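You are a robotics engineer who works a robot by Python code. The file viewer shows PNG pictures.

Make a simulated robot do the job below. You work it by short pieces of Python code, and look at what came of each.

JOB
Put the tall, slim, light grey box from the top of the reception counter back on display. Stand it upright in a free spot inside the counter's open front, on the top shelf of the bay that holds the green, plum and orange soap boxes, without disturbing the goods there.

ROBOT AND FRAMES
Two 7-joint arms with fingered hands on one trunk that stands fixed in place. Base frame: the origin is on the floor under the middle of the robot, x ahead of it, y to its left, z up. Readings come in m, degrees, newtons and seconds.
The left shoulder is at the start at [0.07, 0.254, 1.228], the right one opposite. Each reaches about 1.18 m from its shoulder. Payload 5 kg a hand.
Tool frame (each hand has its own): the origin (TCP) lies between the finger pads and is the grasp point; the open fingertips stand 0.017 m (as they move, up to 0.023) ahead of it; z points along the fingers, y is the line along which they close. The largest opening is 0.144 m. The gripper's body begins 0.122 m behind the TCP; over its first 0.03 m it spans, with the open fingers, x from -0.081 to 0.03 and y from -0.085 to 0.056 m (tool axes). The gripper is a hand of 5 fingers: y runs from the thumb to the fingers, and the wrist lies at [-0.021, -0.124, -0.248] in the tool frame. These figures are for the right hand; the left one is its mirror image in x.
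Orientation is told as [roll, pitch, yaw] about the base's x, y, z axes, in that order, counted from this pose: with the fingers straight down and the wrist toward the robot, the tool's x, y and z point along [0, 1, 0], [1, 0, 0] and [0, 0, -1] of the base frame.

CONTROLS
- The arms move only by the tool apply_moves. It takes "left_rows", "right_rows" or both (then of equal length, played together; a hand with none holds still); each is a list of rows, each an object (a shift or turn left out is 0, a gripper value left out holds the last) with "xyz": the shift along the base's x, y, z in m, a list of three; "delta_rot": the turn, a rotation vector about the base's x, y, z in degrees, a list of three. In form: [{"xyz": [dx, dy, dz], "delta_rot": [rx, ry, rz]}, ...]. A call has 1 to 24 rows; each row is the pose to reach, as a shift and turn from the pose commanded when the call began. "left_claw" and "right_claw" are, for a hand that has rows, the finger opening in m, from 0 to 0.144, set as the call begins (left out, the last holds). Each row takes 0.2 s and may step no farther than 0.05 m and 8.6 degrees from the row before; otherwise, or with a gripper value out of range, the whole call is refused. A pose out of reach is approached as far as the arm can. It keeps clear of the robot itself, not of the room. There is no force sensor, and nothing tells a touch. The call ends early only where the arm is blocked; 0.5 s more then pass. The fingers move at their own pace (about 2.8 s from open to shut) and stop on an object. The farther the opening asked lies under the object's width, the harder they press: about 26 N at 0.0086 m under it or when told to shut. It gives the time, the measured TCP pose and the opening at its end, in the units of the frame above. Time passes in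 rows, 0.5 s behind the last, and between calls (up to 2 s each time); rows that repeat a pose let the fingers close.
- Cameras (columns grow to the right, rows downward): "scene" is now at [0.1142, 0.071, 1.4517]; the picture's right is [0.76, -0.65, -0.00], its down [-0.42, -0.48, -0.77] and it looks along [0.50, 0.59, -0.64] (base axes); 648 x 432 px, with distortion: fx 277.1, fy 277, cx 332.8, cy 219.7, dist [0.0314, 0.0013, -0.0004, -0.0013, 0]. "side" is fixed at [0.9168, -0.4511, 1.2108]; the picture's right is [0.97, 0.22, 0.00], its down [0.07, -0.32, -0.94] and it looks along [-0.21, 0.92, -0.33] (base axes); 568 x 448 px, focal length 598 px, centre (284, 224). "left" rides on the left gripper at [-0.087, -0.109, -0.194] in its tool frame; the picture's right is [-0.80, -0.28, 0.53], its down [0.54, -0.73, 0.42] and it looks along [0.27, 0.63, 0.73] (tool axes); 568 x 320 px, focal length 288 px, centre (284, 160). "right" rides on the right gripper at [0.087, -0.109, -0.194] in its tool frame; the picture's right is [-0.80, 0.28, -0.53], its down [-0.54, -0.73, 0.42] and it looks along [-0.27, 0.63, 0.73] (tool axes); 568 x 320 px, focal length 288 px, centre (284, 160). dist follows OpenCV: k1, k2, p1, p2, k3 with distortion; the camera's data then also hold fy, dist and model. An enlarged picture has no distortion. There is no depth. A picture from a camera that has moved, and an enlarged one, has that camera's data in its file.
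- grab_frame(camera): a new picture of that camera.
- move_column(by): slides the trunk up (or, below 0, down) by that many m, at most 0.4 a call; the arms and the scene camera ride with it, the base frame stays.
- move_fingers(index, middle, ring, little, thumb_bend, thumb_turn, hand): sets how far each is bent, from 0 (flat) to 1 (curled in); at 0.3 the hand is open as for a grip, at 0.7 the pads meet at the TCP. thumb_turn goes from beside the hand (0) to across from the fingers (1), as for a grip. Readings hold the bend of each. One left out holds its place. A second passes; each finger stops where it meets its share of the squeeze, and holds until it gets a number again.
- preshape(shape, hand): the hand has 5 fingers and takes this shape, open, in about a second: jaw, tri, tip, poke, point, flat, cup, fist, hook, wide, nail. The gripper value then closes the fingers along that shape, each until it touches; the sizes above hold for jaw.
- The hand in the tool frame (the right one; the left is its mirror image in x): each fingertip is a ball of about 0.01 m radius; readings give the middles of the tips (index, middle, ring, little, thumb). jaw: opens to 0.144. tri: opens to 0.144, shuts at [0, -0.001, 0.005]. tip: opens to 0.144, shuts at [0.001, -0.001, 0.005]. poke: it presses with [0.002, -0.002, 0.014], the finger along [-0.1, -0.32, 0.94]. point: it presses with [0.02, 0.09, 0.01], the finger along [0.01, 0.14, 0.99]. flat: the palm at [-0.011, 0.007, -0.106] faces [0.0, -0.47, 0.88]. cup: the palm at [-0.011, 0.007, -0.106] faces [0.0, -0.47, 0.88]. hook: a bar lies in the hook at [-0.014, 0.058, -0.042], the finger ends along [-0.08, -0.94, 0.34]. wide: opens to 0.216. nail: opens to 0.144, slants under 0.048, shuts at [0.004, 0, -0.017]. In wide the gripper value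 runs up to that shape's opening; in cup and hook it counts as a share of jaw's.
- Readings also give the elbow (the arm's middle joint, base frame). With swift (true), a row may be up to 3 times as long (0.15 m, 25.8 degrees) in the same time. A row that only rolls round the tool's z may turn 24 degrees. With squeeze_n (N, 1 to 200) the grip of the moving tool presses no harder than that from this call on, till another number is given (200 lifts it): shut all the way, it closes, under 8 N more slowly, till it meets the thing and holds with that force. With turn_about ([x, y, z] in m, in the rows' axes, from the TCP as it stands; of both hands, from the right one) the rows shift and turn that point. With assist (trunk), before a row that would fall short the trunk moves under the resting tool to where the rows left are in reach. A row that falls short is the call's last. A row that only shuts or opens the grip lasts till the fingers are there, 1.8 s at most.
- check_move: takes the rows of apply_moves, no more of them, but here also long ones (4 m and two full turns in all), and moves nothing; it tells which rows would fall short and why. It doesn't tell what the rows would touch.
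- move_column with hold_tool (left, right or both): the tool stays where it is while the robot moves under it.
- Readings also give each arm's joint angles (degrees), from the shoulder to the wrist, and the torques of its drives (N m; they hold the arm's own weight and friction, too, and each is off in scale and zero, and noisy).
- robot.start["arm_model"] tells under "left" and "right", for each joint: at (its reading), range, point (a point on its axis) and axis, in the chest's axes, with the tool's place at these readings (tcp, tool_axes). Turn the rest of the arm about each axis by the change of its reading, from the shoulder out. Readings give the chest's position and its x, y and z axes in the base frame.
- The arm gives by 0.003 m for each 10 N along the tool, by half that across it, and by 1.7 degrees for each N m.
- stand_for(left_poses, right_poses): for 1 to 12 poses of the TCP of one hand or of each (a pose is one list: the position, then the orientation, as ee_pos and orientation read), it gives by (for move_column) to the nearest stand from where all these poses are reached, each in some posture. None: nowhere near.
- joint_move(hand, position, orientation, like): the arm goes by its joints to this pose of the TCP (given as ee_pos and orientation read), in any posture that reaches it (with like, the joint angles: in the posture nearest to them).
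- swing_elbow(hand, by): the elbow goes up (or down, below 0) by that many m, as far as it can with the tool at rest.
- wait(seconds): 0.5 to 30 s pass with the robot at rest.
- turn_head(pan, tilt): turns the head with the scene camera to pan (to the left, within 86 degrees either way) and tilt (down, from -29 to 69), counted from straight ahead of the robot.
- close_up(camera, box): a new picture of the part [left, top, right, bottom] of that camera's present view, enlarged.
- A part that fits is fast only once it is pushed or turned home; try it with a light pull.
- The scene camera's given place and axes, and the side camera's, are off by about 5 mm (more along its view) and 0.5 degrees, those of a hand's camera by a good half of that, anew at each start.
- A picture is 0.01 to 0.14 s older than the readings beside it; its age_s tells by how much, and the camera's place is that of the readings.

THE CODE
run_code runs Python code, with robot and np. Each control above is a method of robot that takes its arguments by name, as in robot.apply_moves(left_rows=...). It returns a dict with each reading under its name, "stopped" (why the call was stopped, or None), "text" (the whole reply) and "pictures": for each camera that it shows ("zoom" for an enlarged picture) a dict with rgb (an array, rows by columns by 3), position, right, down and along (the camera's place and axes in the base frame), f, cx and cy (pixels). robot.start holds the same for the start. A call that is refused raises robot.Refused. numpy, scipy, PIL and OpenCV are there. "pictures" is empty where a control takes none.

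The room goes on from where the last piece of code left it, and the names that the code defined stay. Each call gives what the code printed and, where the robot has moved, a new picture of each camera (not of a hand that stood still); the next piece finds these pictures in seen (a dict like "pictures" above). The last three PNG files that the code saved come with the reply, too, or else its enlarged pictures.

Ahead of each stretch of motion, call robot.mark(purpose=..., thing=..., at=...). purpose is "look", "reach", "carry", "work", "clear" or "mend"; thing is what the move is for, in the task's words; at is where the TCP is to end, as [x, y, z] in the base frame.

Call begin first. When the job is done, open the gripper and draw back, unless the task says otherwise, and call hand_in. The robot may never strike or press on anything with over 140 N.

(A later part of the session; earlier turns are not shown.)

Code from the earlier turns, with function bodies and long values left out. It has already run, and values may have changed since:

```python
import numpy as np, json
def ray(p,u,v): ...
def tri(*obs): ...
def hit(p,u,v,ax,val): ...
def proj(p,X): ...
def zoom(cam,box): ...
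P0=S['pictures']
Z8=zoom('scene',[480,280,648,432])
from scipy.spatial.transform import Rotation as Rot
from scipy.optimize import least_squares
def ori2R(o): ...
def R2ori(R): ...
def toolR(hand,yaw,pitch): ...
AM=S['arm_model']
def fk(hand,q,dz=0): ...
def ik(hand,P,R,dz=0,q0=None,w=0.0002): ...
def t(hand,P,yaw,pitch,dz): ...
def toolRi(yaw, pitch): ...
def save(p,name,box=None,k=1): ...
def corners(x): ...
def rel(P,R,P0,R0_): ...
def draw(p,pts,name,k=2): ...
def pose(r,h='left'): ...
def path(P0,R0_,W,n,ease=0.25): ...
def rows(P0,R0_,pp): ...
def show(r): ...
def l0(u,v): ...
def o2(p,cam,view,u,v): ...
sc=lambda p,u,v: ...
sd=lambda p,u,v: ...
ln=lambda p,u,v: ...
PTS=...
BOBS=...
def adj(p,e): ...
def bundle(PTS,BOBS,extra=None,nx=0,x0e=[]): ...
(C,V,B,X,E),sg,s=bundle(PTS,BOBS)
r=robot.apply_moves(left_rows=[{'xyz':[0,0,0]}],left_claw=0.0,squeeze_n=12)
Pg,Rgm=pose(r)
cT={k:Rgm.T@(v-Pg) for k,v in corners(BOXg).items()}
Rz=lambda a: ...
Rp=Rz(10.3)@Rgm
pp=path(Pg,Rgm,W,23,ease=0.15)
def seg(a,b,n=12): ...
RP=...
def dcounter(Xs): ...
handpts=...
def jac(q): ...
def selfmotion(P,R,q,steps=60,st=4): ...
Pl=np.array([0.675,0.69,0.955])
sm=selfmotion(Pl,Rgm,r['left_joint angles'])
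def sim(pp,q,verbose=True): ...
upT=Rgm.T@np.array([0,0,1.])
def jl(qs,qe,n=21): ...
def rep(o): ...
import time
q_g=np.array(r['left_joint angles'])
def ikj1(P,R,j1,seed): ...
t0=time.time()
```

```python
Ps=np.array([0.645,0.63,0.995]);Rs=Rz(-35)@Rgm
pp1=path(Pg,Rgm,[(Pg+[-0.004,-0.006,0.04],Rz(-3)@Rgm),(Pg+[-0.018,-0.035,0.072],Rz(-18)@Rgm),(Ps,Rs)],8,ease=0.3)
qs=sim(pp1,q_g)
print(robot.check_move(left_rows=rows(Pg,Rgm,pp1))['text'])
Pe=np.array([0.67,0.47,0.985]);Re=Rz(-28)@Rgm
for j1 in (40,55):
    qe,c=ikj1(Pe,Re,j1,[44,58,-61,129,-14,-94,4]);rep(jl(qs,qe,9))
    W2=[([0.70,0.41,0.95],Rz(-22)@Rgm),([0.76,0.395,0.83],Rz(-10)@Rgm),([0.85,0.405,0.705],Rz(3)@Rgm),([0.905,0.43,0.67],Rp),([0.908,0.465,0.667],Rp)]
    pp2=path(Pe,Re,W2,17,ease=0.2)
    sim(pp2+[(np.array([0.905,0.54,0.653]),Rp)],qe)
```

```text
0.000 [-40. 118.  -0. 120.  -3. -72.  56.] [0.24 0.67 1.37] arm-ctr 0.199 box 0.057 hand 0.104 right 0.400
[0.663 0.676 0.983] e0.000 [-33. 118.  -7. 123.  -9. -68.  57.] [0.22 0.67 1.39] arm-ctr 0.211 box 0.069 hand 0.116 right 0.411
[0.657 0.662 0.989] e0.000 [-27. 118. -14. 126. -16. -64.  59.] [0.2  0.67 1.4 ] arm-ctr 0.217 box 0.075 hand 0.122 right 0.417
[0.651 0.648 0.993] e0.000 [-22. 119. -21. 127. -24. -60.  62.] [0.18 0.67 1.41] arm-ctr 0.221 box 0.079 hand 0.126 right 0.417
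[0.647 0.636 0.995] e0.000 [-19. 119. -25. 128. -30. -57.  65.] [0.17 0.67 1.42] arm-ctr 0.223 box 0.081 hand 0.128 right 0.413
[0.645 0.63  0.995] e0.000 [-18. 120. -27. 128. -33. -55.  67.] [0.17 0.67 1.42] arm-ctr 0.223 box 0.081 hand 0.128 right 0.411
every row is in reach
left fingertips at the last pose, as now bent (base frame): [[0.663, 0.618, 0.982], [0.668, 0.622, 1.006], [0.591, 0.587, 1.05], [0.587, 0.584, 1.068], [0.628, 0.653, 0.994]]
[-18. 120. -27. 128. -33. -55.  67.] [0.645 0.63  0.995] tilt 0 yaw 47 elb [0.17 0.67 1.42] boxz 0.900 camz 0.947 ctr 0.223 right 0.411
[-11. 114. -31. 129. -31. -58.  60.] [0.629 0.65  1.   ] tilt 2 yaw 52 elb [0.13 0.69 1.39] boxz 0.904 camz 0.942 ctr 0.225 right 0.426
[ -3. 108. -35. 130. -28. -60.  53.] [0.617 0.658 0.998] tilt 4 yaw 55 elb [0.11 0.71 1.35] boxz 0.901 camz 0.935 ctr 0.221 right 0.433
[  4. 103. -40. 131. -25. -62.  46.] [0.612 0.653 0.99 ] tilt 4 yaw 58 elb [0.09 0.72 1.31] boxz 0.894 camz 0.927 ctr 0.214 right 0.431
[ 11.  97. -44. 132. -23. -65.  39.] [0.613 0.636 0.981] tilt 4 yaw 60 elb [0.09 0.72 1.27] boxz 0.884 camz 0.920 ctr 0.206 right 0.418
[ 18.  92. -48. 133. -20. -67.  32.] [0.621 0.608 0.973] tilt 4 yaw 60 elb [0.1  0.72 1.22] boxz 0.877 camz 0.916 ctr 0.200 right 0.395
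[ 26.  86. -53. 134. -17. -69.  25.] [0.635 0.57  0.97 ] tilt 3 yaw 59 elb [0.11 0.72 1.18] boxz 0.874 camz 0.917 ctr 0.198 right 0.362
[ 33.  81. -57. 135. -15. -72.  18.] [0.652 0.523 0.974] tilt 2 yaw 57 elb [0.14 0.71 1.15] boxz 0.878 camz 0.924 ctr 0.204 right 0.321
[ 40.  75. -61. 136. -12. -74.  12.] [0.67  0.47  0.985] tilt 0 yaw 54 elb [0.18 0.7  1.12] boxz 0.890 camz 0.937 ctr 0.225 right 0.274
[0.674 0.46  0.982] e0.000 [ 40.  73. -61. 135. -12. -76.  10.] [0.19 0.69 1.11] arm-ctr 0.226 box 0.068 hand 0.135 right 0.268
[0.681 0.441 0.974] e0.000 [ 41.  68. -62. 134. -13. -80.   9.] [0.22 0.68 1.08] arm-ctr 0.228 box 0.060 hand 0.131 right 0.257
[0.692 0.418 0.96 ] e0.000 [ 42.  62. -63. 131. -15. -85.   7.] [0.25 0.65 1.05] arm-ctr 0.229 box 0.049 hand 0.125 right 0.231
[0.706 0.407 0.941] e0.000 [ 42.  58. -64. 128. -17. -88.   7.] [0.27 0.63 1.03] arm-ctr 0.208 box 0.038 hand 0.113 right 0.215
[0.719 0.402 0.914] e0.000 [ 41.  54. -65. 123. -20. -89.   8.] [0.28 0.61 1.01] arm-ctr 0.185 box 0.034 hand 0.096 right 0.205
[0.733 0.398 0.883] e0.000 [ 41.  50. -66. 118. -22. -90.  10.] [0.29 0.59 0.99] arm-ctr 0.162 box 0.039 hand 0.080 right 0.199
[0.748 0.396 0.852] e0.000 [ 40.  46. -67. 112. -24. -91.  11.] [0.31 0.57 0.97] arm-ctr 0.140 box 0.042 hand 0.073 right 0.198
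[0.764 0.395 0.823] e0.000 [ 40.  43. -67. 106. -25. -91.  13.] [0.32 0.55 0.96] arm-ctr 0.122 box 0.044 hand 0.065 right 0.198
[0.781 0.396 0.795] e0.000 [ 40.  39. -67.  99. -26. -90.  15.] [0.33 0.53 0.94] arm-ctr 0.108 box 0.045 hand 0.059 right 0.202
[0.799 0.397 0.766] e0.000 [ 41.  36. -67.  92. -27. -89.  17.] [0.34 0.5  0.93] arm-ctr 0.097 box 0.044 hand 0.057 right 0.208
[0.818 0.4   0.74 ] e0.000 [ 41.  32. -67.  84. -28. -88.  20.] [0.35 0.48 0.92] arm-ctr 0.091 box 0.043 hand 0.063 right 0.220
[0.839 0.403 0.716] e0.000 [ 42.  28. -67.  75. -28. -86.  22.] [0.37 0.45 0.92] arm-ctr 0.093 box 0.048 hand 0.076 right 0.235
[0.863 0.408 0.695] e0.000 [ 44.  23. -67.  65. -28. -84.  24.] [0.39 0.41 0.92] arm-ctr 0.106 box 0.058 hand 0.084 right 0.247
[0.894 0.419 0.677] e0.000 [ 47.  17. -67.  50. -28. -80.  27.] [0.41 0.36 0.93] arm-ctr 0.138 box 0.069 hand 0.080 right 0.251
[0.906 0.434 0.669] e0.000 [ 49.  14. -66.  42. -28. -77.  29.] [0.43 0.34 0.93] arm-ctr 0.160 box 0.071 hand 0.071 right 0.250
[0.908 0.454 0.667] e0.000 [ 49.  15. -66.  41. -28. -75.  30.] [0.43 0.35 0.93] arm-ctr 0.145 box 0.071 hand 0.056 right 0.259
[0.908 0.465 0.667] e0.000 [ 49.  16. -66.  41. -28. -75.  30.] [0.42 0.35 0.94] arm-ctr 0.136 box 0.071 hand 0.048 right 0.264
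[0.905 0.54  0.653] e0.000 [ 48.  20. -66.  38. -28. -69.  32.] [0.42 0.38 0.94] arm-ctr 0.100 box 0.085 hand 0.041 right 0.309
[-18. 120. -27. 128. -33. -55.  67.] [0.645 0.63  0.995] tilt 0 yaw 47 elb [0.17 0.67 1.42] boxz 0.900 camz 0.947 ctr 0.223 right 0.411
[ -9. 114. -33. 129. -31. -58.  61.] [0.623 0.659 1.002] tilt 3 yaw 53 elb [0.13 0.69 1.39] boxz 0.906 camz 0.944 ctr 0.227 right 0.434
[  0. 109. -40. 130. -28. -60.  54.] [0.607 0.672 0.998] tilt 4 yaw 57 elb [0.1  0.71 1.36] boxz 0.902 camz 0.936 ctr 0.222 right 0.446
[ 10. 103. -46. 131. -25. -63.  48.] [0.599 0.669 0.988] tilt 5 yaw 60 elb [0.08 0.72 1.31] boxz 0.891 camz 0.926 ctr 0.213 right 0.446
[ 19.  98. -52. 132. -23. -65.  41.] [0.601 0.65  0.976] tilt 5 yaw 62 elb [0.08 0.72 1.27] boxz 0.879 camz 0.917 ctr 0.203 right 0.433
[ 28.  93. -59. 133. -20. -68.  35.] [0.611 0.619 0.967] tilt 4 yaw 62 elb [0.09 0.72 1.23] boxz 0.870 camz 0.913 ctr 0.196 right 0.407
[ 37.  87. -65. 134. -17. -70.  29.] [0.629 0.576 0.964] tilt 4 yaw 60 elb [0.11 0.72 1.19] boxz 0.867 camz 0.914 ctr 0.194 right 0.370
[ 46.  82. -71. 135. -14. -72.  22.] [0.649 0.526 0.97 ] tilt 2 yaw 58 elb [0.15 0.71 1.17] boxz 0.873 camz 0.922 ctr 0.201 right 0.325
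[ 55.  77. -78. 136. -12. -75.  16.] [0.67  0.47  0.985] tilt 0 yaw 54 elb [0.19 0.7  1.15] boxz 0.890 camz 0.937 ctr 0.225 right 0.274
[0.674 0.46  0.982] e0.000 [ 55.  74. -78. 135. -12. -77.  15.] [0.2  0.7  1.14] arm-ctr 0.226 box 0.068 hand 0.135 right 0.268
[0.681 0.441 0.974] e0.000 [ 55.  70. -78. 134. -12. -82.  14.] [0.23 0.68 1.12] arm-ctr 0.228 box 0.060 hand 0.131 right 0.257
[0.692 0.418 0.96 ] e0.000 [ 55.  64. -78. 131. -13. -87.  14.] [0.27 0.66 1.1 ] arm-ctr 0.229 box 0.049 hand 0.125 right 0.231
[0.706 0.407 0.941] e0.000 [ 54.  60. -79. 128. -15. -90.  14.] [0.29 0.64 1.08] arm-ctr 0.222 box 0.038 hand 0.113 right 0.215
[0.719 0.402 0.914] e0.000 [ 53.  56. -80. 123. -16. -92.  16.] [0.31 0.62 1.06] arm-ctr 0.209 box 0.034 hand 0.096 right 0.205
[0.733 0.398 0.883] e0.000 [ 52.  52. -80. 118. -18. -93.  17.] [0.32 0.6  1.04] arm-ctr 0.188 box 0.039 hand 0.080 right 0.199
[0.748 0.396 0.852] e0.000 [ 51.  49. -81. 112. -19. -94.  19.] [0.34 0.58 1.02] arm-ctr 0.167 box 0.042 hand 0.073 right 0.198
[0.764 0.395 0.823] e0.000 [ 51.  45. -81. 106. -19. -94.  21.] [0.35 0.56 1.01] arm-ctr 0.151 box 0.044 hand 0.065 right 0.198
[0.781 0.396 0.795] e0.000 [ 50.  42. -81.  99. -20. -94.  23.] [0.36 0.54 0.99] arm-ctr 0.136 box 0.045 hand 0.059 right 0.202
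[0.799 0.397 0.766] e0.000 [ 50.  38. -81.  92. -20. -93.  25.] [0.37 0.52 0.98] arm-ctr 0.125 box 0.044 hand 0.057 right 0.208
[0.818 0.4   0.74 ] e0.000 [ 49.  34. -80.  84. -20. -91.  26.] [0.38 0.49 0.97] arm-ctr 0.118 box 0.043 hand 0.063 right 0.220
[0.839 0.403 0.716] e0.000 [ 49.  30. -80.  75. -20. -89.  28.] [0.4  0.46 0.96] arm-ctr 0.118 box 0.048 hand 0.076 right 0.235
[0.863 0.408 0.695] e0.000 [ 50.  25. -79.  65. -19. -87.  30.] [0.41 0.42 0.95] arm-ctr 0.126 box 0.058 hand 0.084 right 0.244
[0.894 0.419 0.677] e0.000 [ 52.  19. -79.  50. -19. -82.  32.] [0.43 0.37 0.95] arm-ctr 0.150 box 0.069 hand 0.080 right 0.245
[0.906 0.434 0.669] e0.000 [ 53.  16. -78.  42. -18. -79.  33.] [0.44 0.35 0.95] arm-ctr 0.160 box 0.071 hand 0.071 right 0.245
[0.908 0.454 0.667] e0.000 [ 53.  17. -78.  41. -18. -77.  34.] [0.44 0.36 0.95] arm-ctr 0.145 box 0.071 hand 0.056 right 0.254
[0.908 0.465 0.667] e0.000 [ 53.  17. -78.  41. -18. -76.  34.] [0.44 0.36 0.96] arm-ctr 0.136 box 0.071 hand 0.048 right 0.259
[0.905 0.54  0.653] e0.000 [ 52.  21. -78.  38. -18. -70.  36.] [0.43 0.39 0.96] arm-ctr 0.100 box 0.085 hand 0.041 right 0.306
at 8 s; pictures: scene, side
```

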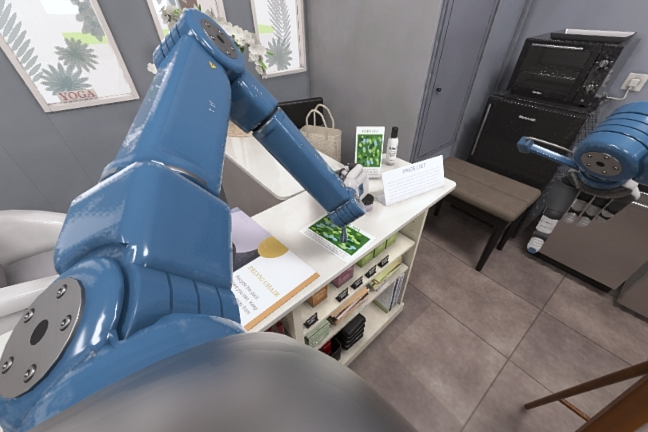

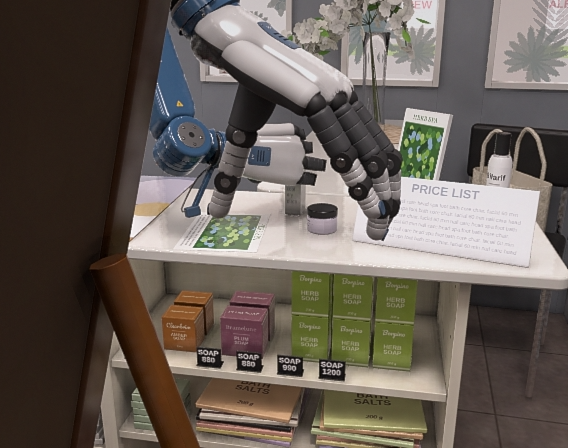

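```python
robot.mark(purpose='carry',thing='tall slim light grey box',at=[0.905,0.54,0.653])
r=robot.apply_moves(left_rows=rows(Pg,Rgm,pp1));show(r)
def boxnow(r): 
    P,R=pose(r);return [P+R@v for v in cT.values()]
L5=zoom('left',[220,100,450,300])
draw(adj(L5,C['left']),boxnow(r),'l1.png')
qs=np.array(r['left_joint angles'])
qe,c=ikj1(Pe,Re,62,[55,77,-78,136,-12,-75,16]);rep(jl(qs,qe,9))
```

```text
time_s 10.2
stopped None
left_ee_pos [0.645, 0.6303, 0.9953]
left_orientation [75.2, 0.2, -42.4]
left_finger_gap 0.0257
left_fingertips [[-0.0131, 0.0212, 0.0062], [0.0124, 0.0222, 0.005], [0.0345, -0.007, -0.0927], [0.0525, -0.0075, -0.1006], [-0.0004, -0.0283, 0.0054]]
left_joint angles [-13.0, 116.6, -28.8, 129.1, -32.1, -53.8, 62.3]
left_elbow [0.1446, 0.6794, 1.4119]
chest position [0.0068, 0.0024, 1.2269]
[-13. 117. -29. 129. -32. -54.  62.] [0.64  0.628 1.   ] tilt 0 yaw 48 elb [0.14 0.68 1.41] boxz 0.904 camz 0.951 ctr 0.227 right 0.409
[ -4. 112. -36. 130. -30. -56.  57.] [0.62  0.654 1.003] tilt 2 yaw 53 elb [0.11 0.7  1.38] boxz 0.907 camz 0.946 ctr 0.228 right 0.430
[  6. 107. -43. 131. -27. -59.  51.] [0.606 0.664 0.996] tilt 4 yaw 57 elb [0.08 0.71 1.34] boxz 0.900 camz 0.936 ctr 0.222 right 0.441
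[ 15. 102. -50. 132. -24. -62.  46.] [0.601 0.659 0.985] tilt 5 yaw 59 elb [0.07 0.72 1.3 ] boxz 0.888 camz 0.926 ctr 0.212 right 0.439
[ 24.  97. -57. 132. -22. -64.  40.] [0.604 0.639 0.973] tilt 5 yaw 61 elb [0.08 0.72 1.26] boxz 0.876 camz 0.918 ctr 0.202 right 0.425
[ 34.  92. -64. 133. -19. -67.  34.] [0.615 0.607 0.965] tilt 5 yaw 61 elb [0.09 0.72 1.22] boxz 0.868 camz 0.914 ctr 0.195 right 0.399
[ 43.  87. -71. 134. -17. -70.  29.] [0.632 0.567 0.963] tilt 4 yaw 59 elb [0.12 0.72 1.19] boxz 0.866 camz 0.915 ctr 0.195 right 0.363
[ 53.  82. -78. 135. -14. -72.  23.] [0.651 0.52  0.97 ] tilt 3 yaw 57 elb [0.15 0.71 1.17] boxz 0.873 camz 0.923 ctr 0.202 right 0.321
[ 62.  77. -85. 136. -12. -75.  18.] [0.67  0.47  0.985] tilt 0 yaw 54 elb [0.2  0.7  1.16] boxz 0.890 camz 0.937 ctr 0.225 right 0.274
at 10 s; pictures: scene, left, side, l1.png
```

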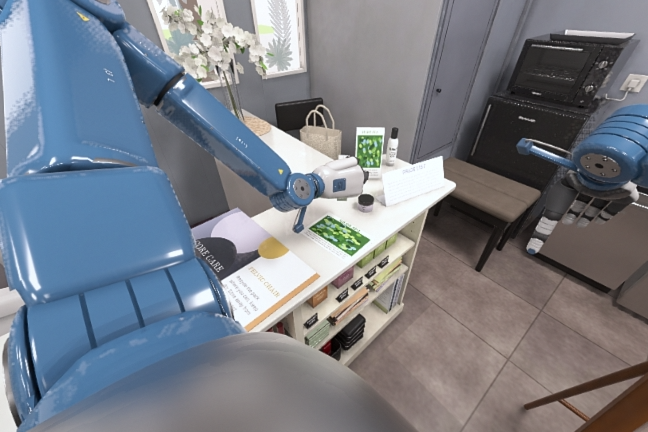

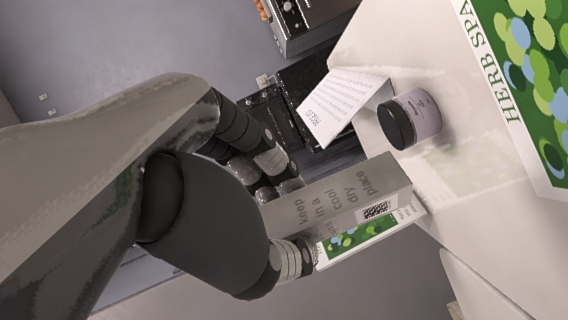

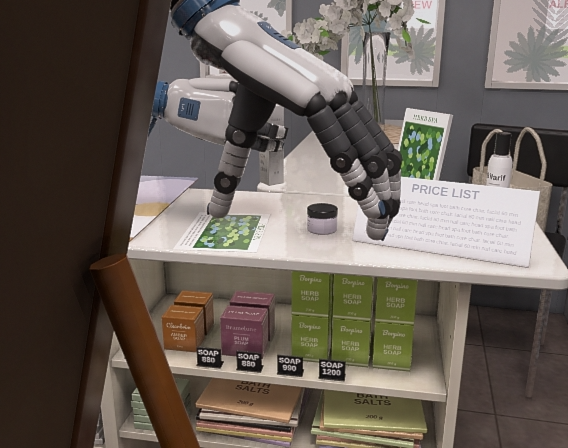

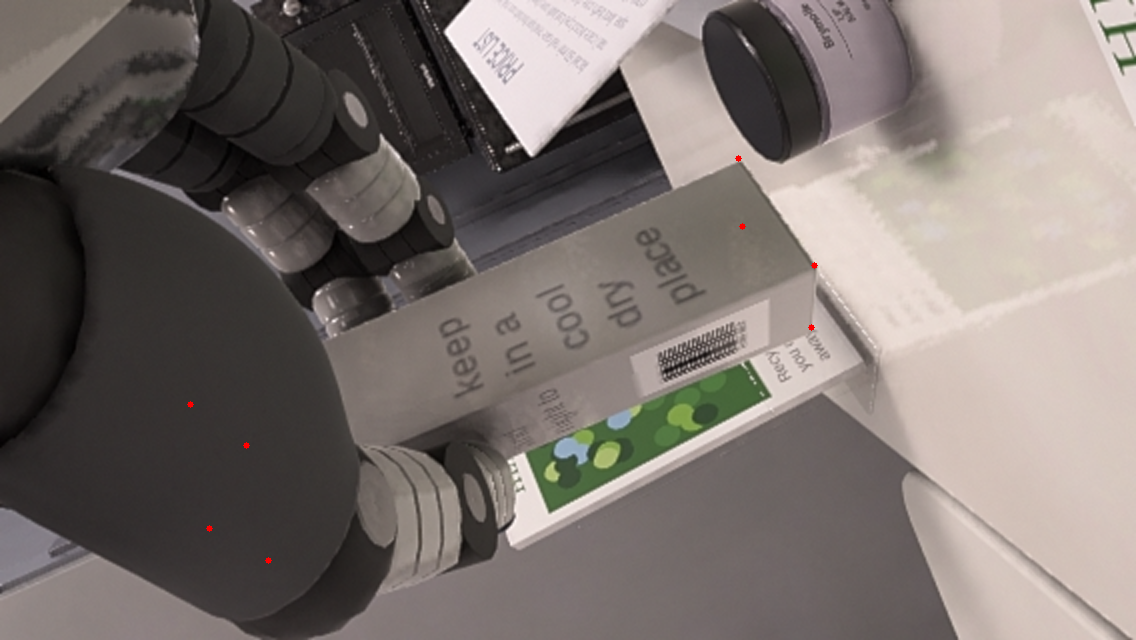

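```python
r=robot.joint_move(hand='left',position=[float(v) for v in Pe],orientation=[float(v) for v in R2ori(Re)],like=[float(v) for v in qe]);show(r)
Pc,Rc=pose(r)
W2=[([0.70,0.405,0.955],Rz(-22)@Rgm),([0.76,0.39,0.83],Rz(-10)@Rgm),([0.85,0.40,0.705],Rz(3)@Rgm),([0.895,0.425,0.672],Rp),([0.902,0.46,0.668],Rp)]
pp2=path(Pc,Rc,W2,17,ease=0.2)
sim(pp2+[(np.array([0.90,0.54,0.653]),Rp)],r['left_joint angles'])
print(robot.check_move(left_rows=rows(Pc,Rc,pp2+[(np.array([0.90,0.54,0.653]),Rp)]))['text'])
```

```text
time_s 15.4
stopped None
left_ee_pos [0.6696, 0.4702, 0.9849]
left_orientation [75.1, -0.2, -35.6]
left_finger_gap 0.0258
left_fingertips [[-0.0131, 0.0212, 0.0062], [0.0123, 0.0224, 0.005], [0.036, -0.0053, -0.0937], [0.0525, -0.0075, -0.1006], [-0.0003, -0.0277, 0.0051]]
left_joint angles [56.7, 77.2, -79.4, 136.5, -11.8, -75.3, 16.5]
left_elbow [0.1875, 0.699, 1.1575]
chest position [0.0073, 0.002, 1.2264]
[0.673 0.46  0.983] e0.000 [ 57.  75. -79. 135. -11. -77.  16.] [0.21 0.7  1.15] arm-ctr 0.227 box 0.068 hand 0.136 right 0.267
[0.68  0.439 0.977] e0.000 [ 57.  70. -80. 134. -12. -82.  15.] [0.23 0.68 1.13] arm-ctr 0.231 box 0.063 hand 0.134 right 0.254
[0.692 0.414 0.965] e0.000 [ 57.  64. -80. 132. -13. -87.  14.] [0.27 0.66 1.1 ] arm-ctr 0.235 box 0.055 hand 0.131 right 0.228
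[0.705 0.403 0.948] e0.000 [ 56.  60. -80. 128. -14. -90.  14.] [0.29 0.64 1.09] arm-ctr 0.230 box 0.047 hand 0.122 right 0.211
[0.718 0.397 0.923] e0.000 [ 55.  56. -81. 124. -15. -92.  16.] [0.31 0.62 1.07] arm-ctr 0.218 box 0.039 hand 0.105 right 0.201
[0.731 0.393 0.892] e0.000 [ 54.  53. -82. 119. -17. -94.  17.] [0.33 0.6  1.05] arm-ctr 0.197 box 0.043 hand 0.088 right 0.195
[0.745 0.391 0.859] e0.000 [ 53.  49. -82. 113. -18. -94.  19.] [0.34 0.58 1.03] arm-ctr 0.174 box 0.047 hand 0.079 right 0.193
[0.76  0.39  0.829] e0.000 [ 52.  45. -82. 107. -19. -95.  21.] [0.35 0.56 1.01] arm-ctr 0.157 box 0.049 hand 0.072 right 0.195
[0.777 0.39  0.801] e0.000 [ 51.  42. -82. 100. -19. -94.  23.] [0.36 0.54 1.  ] arm-ctr 0.143 box 0.050 hand 0.064 right 0.198
[0.795 0.392 0.773] e0.000 [ 51.  38. -82.  93. -19. -94.  25.] [0.37 0.52 0.98] arm-ctr 0.131 box 0.050 hand 0.062 right 0.204
[0.814 0.394 0.746] e0.000 [ 50.  35. -82.  86. -19. -92.  27.] [0.39 0.49 0.97] arm-ctr 0.123 box 0.049 hand 0.065 right 0.214
[0.834 0.397 0.722] e0.000 [ 50.  31. -82.  77. -19. -90.  29.] [0.4  0.46 0.96] arm-ctr 0.121 box 0.050 hand 0.076 right 0.229
[0.856 0.401 0.7  ] e0.000 [ 51.  26. -81.  68. -18. -88.  30.] [0.41 0.43 0.96] arm-ctr 0.126 box 0.059 hand 0.089 right 0.240
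[0.883 0.413 0.68 ] e0.000 [ 52.  20. -80.  54. -18. -84.  32.] [0.43 0.38 0.95] arm-ctr 0.145 box 0.069 hand 0.084 right 0.245
[0.897 0.43  0.671] e0.000 [ 53.  17. -79.  45. -17. -81.  33.] [0.44 0.36 0.95] arm-ctr 0.161 box 0.071 hand 0.073 right 0.246
[0.901 0.449 0.668] e0.000 [ 53.  17. -79.  44. -17. -79.  34.] [0.44 0.36 0.96] arm-ctr 0.148 box 0.070 hand 0.059 right 0.254
[0.902 0.46  0.668] e0.000 [ 53.  18. -79.  43. -17. -78.  34.] [0.44 0.37 0.96] arm-ctr 0.139 box 0.070 hand 0.050 right 0.259
[0.9   0.54  0.653] e0.000 [ 52.  22. -80.  40. -17. -71.  36.] [0.43 0.4  0.96] arm-ctr 0.100 box 0.085 hand 0.041 right 0.308
every row is in reach
left fingertips at the last pose, as now bent (base frame): [[0.922, 0.543, 0.639], [0.922, 0.549, 0.664], [0.898, 0.458, 0.711], [0.896, 0.455, 0.728], [0.872, 0.543, 0.651]]
at 15 s; pictures: scene, left, side
```

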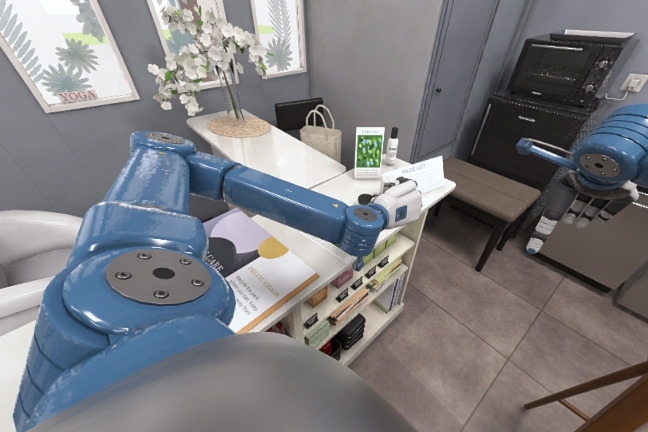

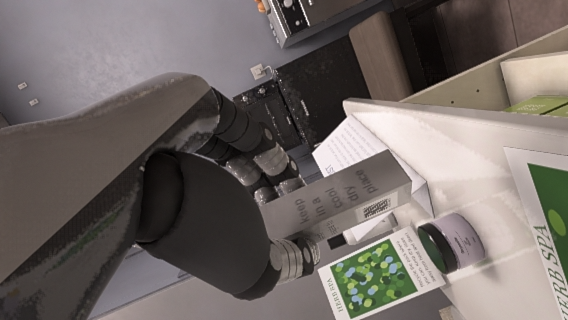

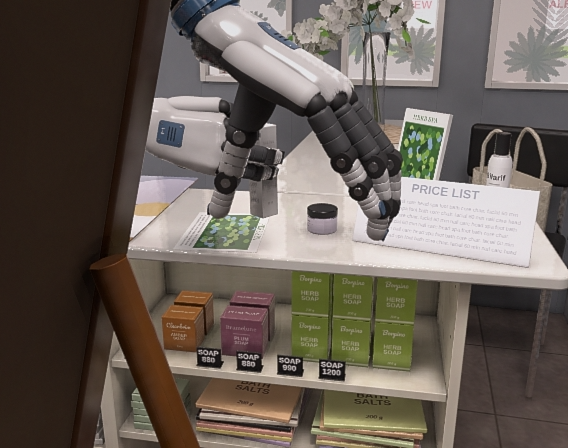

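```python
foot=hit(Z8,258,365,2,0);print('leg foot',foot,hit(P0['right'],224,265,2,0))
assert foot[1]<0.05
robot.mark(purpose='carry',thing='tall slim light grey box',at=[0.90,0.54,0.653])
r=robot.apply_moves(left_rows=rows(Pc,Rc,pp2));show(r)
L6=zoom('left',[200,0,568,320]);S6=zoom('scene',[350,200,450,290]);D6=zoom('side',[310,255,480,425])
P,R=pose(r)
ref=[X[k] for k in('shFR','gr3L','gr3R','gr2R','t12R')]
draw(adj(L6,C['left']),boxnow(r)+ref,'l1.png');draw(adj(S6,C['scene']),boxnow(r)+ref,'s1.png');draw(adj(D6,C['side']),boxnow(r)+ref,'d1.png')
```

```text
leg foot [ 1.0533 -0.1494  0.    ] [ 1.0583 -0.1629  0.    ]
time_s 19.3
stopped None
left_ee_pos [0.9017, 0.4592, 0.6682]
left_orientation [75.7, -0.2, 2.3]
left_finger_gap 0.027
left_fingertips [[-0.0131, 0.0212, 0.0062], [0.0133, 0.0232, 0.0052], [0.036, -0.0053, -0.0937], [0.0525, -0.0075, -0.1006], [-0.0006, -0.0272, 0.0036]]
left_joint angles [53.0, 19.7, -80.8, 46.6, -16.5, -79.9, 34.2]
left_elbow [0.4351, 0.378, 0.9584]
chest position [0.0084, 0.0012, 1.2282]
at 19 s; pictures: scene, left, side, l1.png, s1.png, d1.png
```

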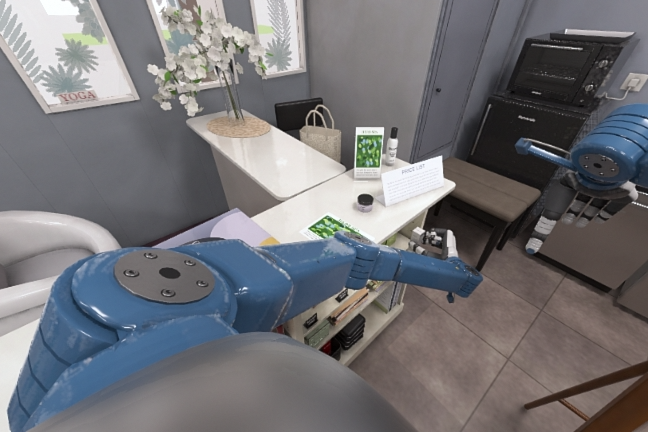

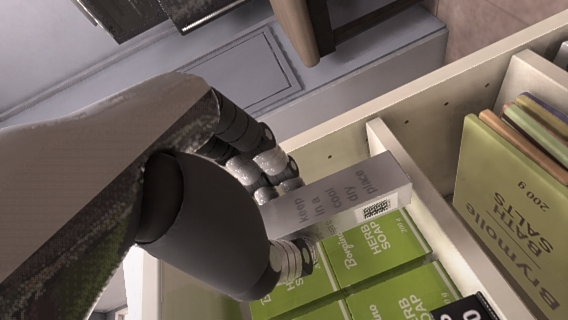

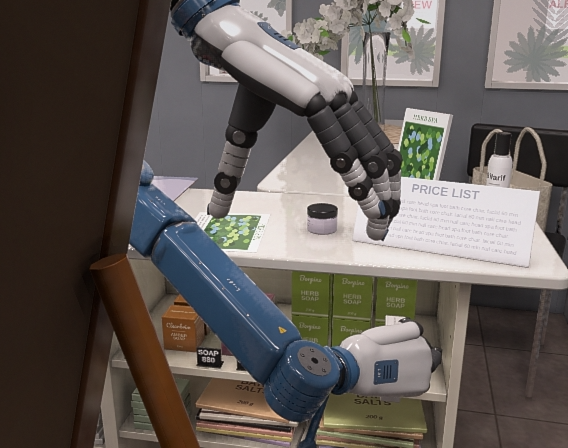

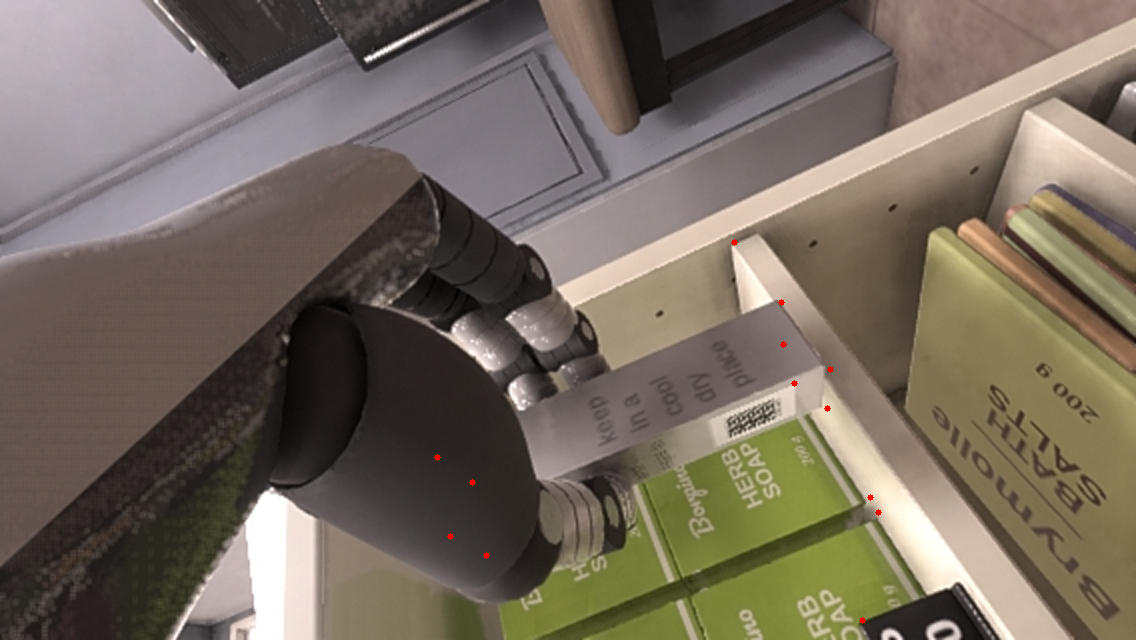

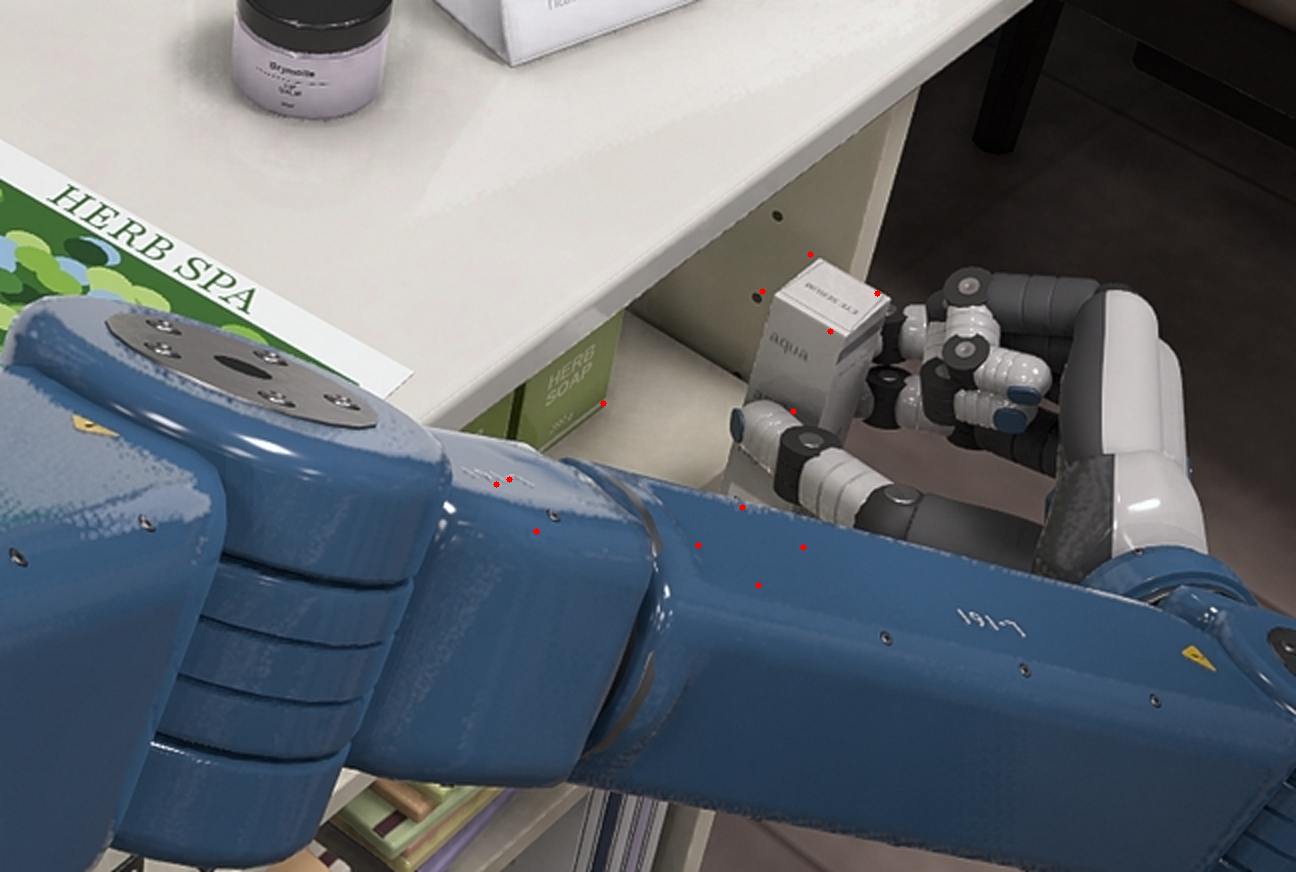

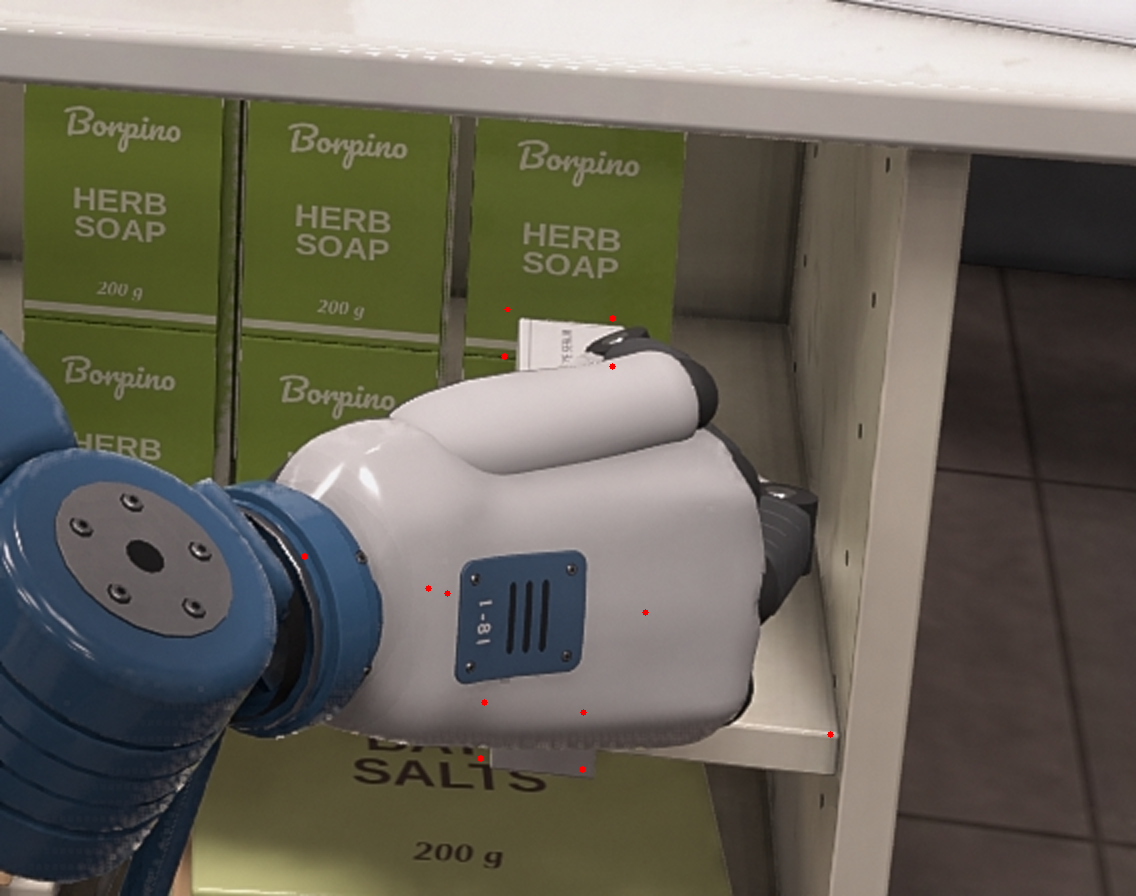

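```python
r_pp=r
L7=zoom('left',[340,100,500,310]);S7=zoom('scene',[385,210,445,265])
draw(adj(L7,C['left']),boxnow(r)+ref,'l1.png');draw(adj(S7,C['scene']),boxnow(r)+ref,'s1.png')
print('PIP',hit(adj(D6,C['side']),817/2,505/2,1,0.412))
```

```text
PIP [0.9795 0.412  0.7047]
at 19 s; pictures: l1.png, s1.png
```

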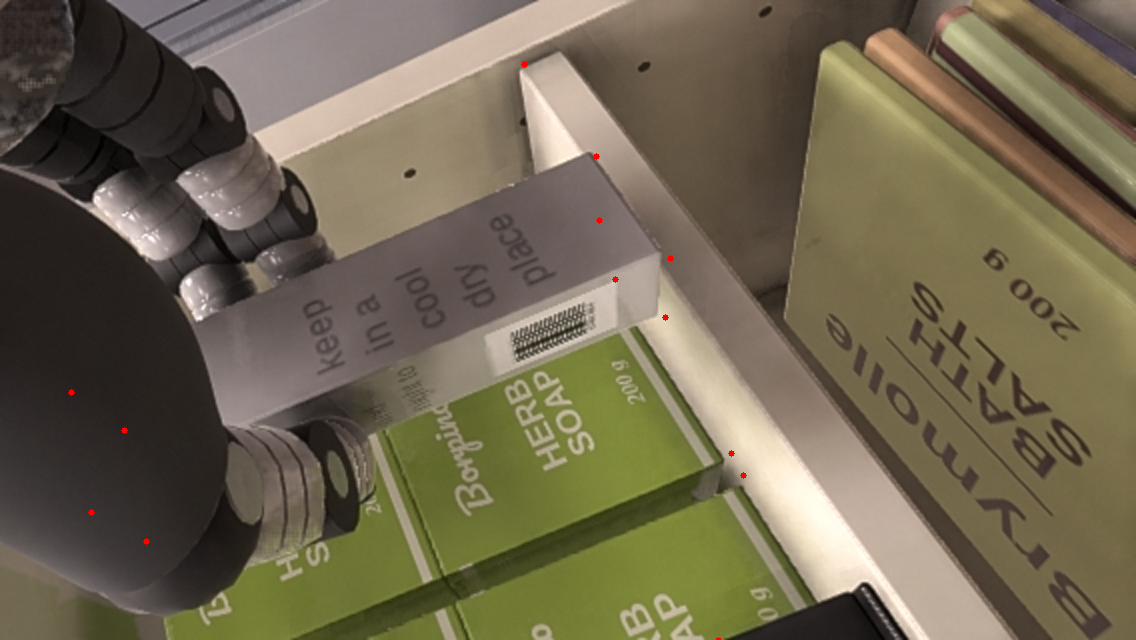

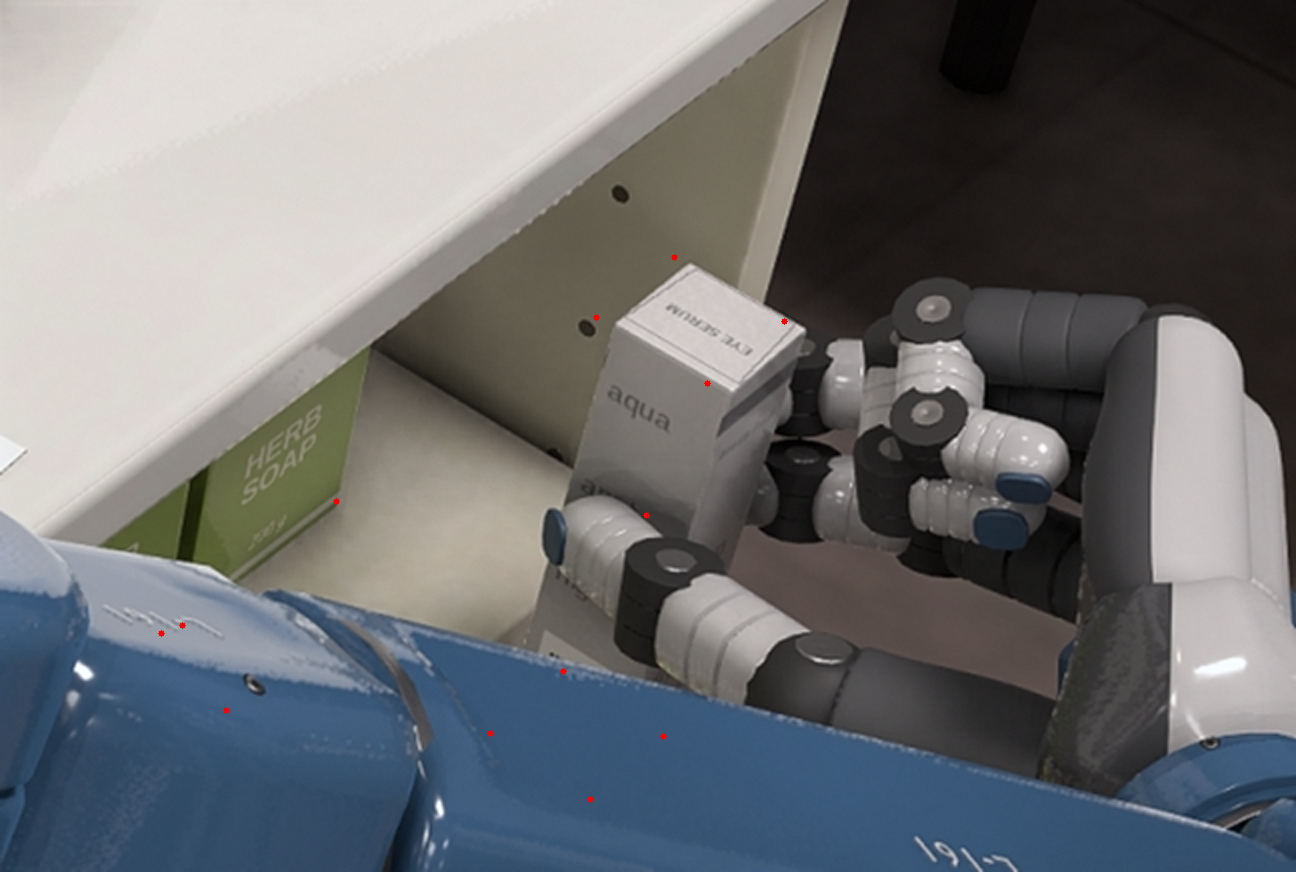

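```python
l2=lambda u,v:o2(L7,'left','l2',u,v); s2=lambda u,v:o2(S7,'scene','s2',u,v); d2=lambda u,v:o2(D6,'side','d0',u,v)
PT2={k:list(v) for k,v in PTS.items()}
PT2['shFR']+=[l2(522,66),d2(836,735)];PT2['gr3L']+=[l2(723,459)];PT2['gr2R']+=[l2(741,487)];PT2['gr3R']+=[s2(337,503)]
PT2['fTR']+=[s2(28,452)]
OB2=[('LBt',s2(615,324)),('RBt',s2(690,263)),('RFt',s2(806,329)),('LFt',s2(731,393)),('LBt',d2(519,318)),('LFb',d2(491,768)),('RFb',d2(594,778)),('RFb',l2(590,153)),('LFb',l2(660,251)),('LBb',l2(658,315))]
def cor6(e,B):
    R=Rot.from_euler('xyz',e[3:6],degrees=True).as_matrix()
    return {k:e[:3]+R@v for k,v in corners([0,0,0,0,B[4],B[5],B[6]]).items()}
def extra(C,V,B,X,E,ro):
    cs=cor6(E,B);return [ro(o,cs[k]) for k,o in OB2]
(C2,V2,B2_,X2,E2),sg,s=bundle(PT2,BOBS,extra,6,[0.9,0.465,0.573,0,0,2.5])
print(C2,V2,B2_,sep='\n');print('box now',E2,sg[4]);print(np.abs(s.fun).max(),s.fun[-20:].round(1))
for k in('shFR','shFL','gr3L','gr3R','gr2R','t12R'):print(k,X2[k])
P,R=pose(r);print('by tool',np.mean([P+R@cT[k+'b'] for k in('LF','LB','RF','RB')],axis=0), 'axis',R@upT)
```

```text
{'scene': array([-0.2002,  0.288 , -0.5087,  0.001 ,  0.0023,  0.0028]), 'side': array([-0.1579,  0.0071, -0.0352,  0.0002,  0.0021,  0.0006]), 'left': array([-0.0824, -0.0302, -0.0761, -0.0003,  0.0019,  0.0009])}
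{'d0': array([-0.,  0., -0.,  0.,  0.,  0.]), 'l0': array([-0.0099,  0.0364, -0.0066,  0.0002,  0.    , -0.    ]), 'l1': array([-0.0095, -0.0623,  0.0162, -0.0005,  0.0003,  0.0002]), 'l2': array([-0.0008,  0.0162, -0.0286,  0.0003, -0.0002, -0.0001]), 's0': array([-0.0259,  0.0246, -0.0288,  0.    ,  0.0001,  0.0001]), 's2': array([ 0.0085, -0.0006, -0.0079, -0.    , -0.    , -0.    ])}
[ 0.6784  0.7108  0.819  -7.7428  0.0331  0.0324  0.1502]
box now [0.9004 0.4646 0.5738 1.1676 0.2631 4.1121] [0.0022 0.0026 0.0016 0.7733 0.5574 1.1801]
1.677301728478137 [ 0.3  0.1  0.1  0.1 -0.3 -0.2  0.1 -0.4 -0.1 -0.   0.  -0.4 -0.3 -0.5 -0.3 -0.4  0.6 -0.1 -0.1  0.1]
shFR [0.9984 0.5126 0.5577]
shFL [0.3515 0.4838 0.5586]
gr3L [0.8619 0.57   0.5593]
gr3R [0.9332 0.5744 0.5586]
gr2R [0.8529 0.5714 0.5591]
t12R [0.8133 0.5193 0.5987]
by tool [0.899  0.4662 0.573 ] axis [-0.0015 -0.0053  1.    ]
at 19 s; pictures: none, as the robot has not moved
```

```python
Pc,Rc=pose(r)
dR=Rot.from_rotvec(np.radians([-0.7,0,-1.0])).as_matrix()
bT=Rc.T@(E2[:3]-Pc)
Rf=dR@Rc
goal=np.array([0.887,0.5433,0.5582])
Pf=goal-Rf@bT;print(Pf,Pf-Pc)
W=[(Pf+[0.004,-0.035,0.012],Rf),(Pf+[0,-0.004,0.008],Rf)]
pp3=path(Pc,Rc,W,5,ease=0.3)+[(Pf+[0,0,0.004],Rf),(Pf+[0,0,0.0015],Rf),(Pf,Rf)]
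sim(pp3,r['left_joint angles'])
robot.mark(purpose='carry',thing='tall slim light grey box',at=[float(v) for v in Pf])
r=robot.apply_moves(left_rows=rows(Pc,Rc,pp3));show(r);print(r['left_joint torques'],r_pp['left_joint torques'])
cT2={k:Rc.T@(v-Pc) for k,v in cor6(E2,B2_).items()}
P,R=pose(r);bn=[P+R@v for v in cT2.values()];ref=[X2[k] for k in('shFR','gr3L','gr3R','gr2R','t12R')]
L8=zoom('left',[330,100,490,260]);S8=zoom('scene',[375,205,445,270]);D8=zoom('side',[330,295,460,410])
draw(adj(L8,C2['left']),bn+ref,'l1.png');draw(adj(S8,C2['scene']),bn+ref,'s1.png');draw(adj(D8,C2['side']),bn+ref,'d1.png')
```

```text
[0.8882 0.539  0.6526] [-0.0135  0.0798 -0.0156]
[0.899 0.468 0.668] e0.000 [ 53.  20. -81.  45. -16. -78.  34.] [0.43 0.38 0.96] arm-ctr 0.133 box 0.071 hand 0.045 right 0.266
[0.895 0.487 0.666] e0.000 [ 52.  22. -81.  47. -16. -77.  35.] [0.43 0.4  0.96] arm-ctr 0.118 box 0.072 hand 0.038 right 0.280
[0.892 0.506 0.664] e0.000 [ 52.  24. -81.  48. -16. -76.  35.] [0.42 0.41 0.96] arm-ctr 0.106 box 0.074 hand 0.037 right 0.293
[0.889 0.526 0.662] e0.000 [ 52.  25. -81.  49. -16. -75.  35.] [0.42 0.42 0.96] arm-ctr 0.097 box 0.076 hand 0.032 right 0.306
[0.888 0.535 0.661] e0.000 [ 52.  26. -81.  48. -16. -74.  36.] [0.42 0.43 0.96] arm-ctr 0.094 box 0.078 hand 0.033 right 0.312
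[0.888 0.539 0.657] e0.000 [ 52.  26. -81.  47. -16. -74.  36.] [0.42 0.43 0.96] arm-ctr 0.096 box 0.082 hand 0.037 right 0.316
[0.888 0.539 0.654] e0.000 [ 52.  25. -81.  47. -17. -73.  36.] [0.42 0.42 0.96] arm-ctr 0.098 box 0.084 hand 0.040 right 0.317
[0.888 0.539 0.653] e0.000 [ 52.  25. -81.  47. -17. -73.  36.] [0.42 0.42 0.96] arm-ctr 0.098 box 0.086 hand 0.041 right 0.318
time_s 21.0
stopped None
left_ee_pos [0.8894, 0.5404, 0.6539]
left_orientation [74.9, 0.0, 1.6]
left_finger_gap 0.027
left_fingertips [[-0.0131, 0.0212, 0.0062], [0.0133, 0.0232, 0.0052], [0.036, -0.0053, -0.0937], [0.0525, -0.0075, -0.1006], [-0.0006, -0.0272, 0.0036]]
left_joint angles [51.0, 26.2, -79.4, 48.7, -17.5, -74.3, 35.6]
left_elbow [0.4106, 0.4305, 0.9578]
chest position [0.0082, 0.0015, 1.2282]
[47.3, 7.5, 9.34, 4.1, -2.62, -1.22, 0.41] [49.24, 4.87, 9.6, 4.83, -3.16, -1.35, 0.36]
at 21 s; pictures: scene, left, side, l1.png, s1.png, d1.png
```

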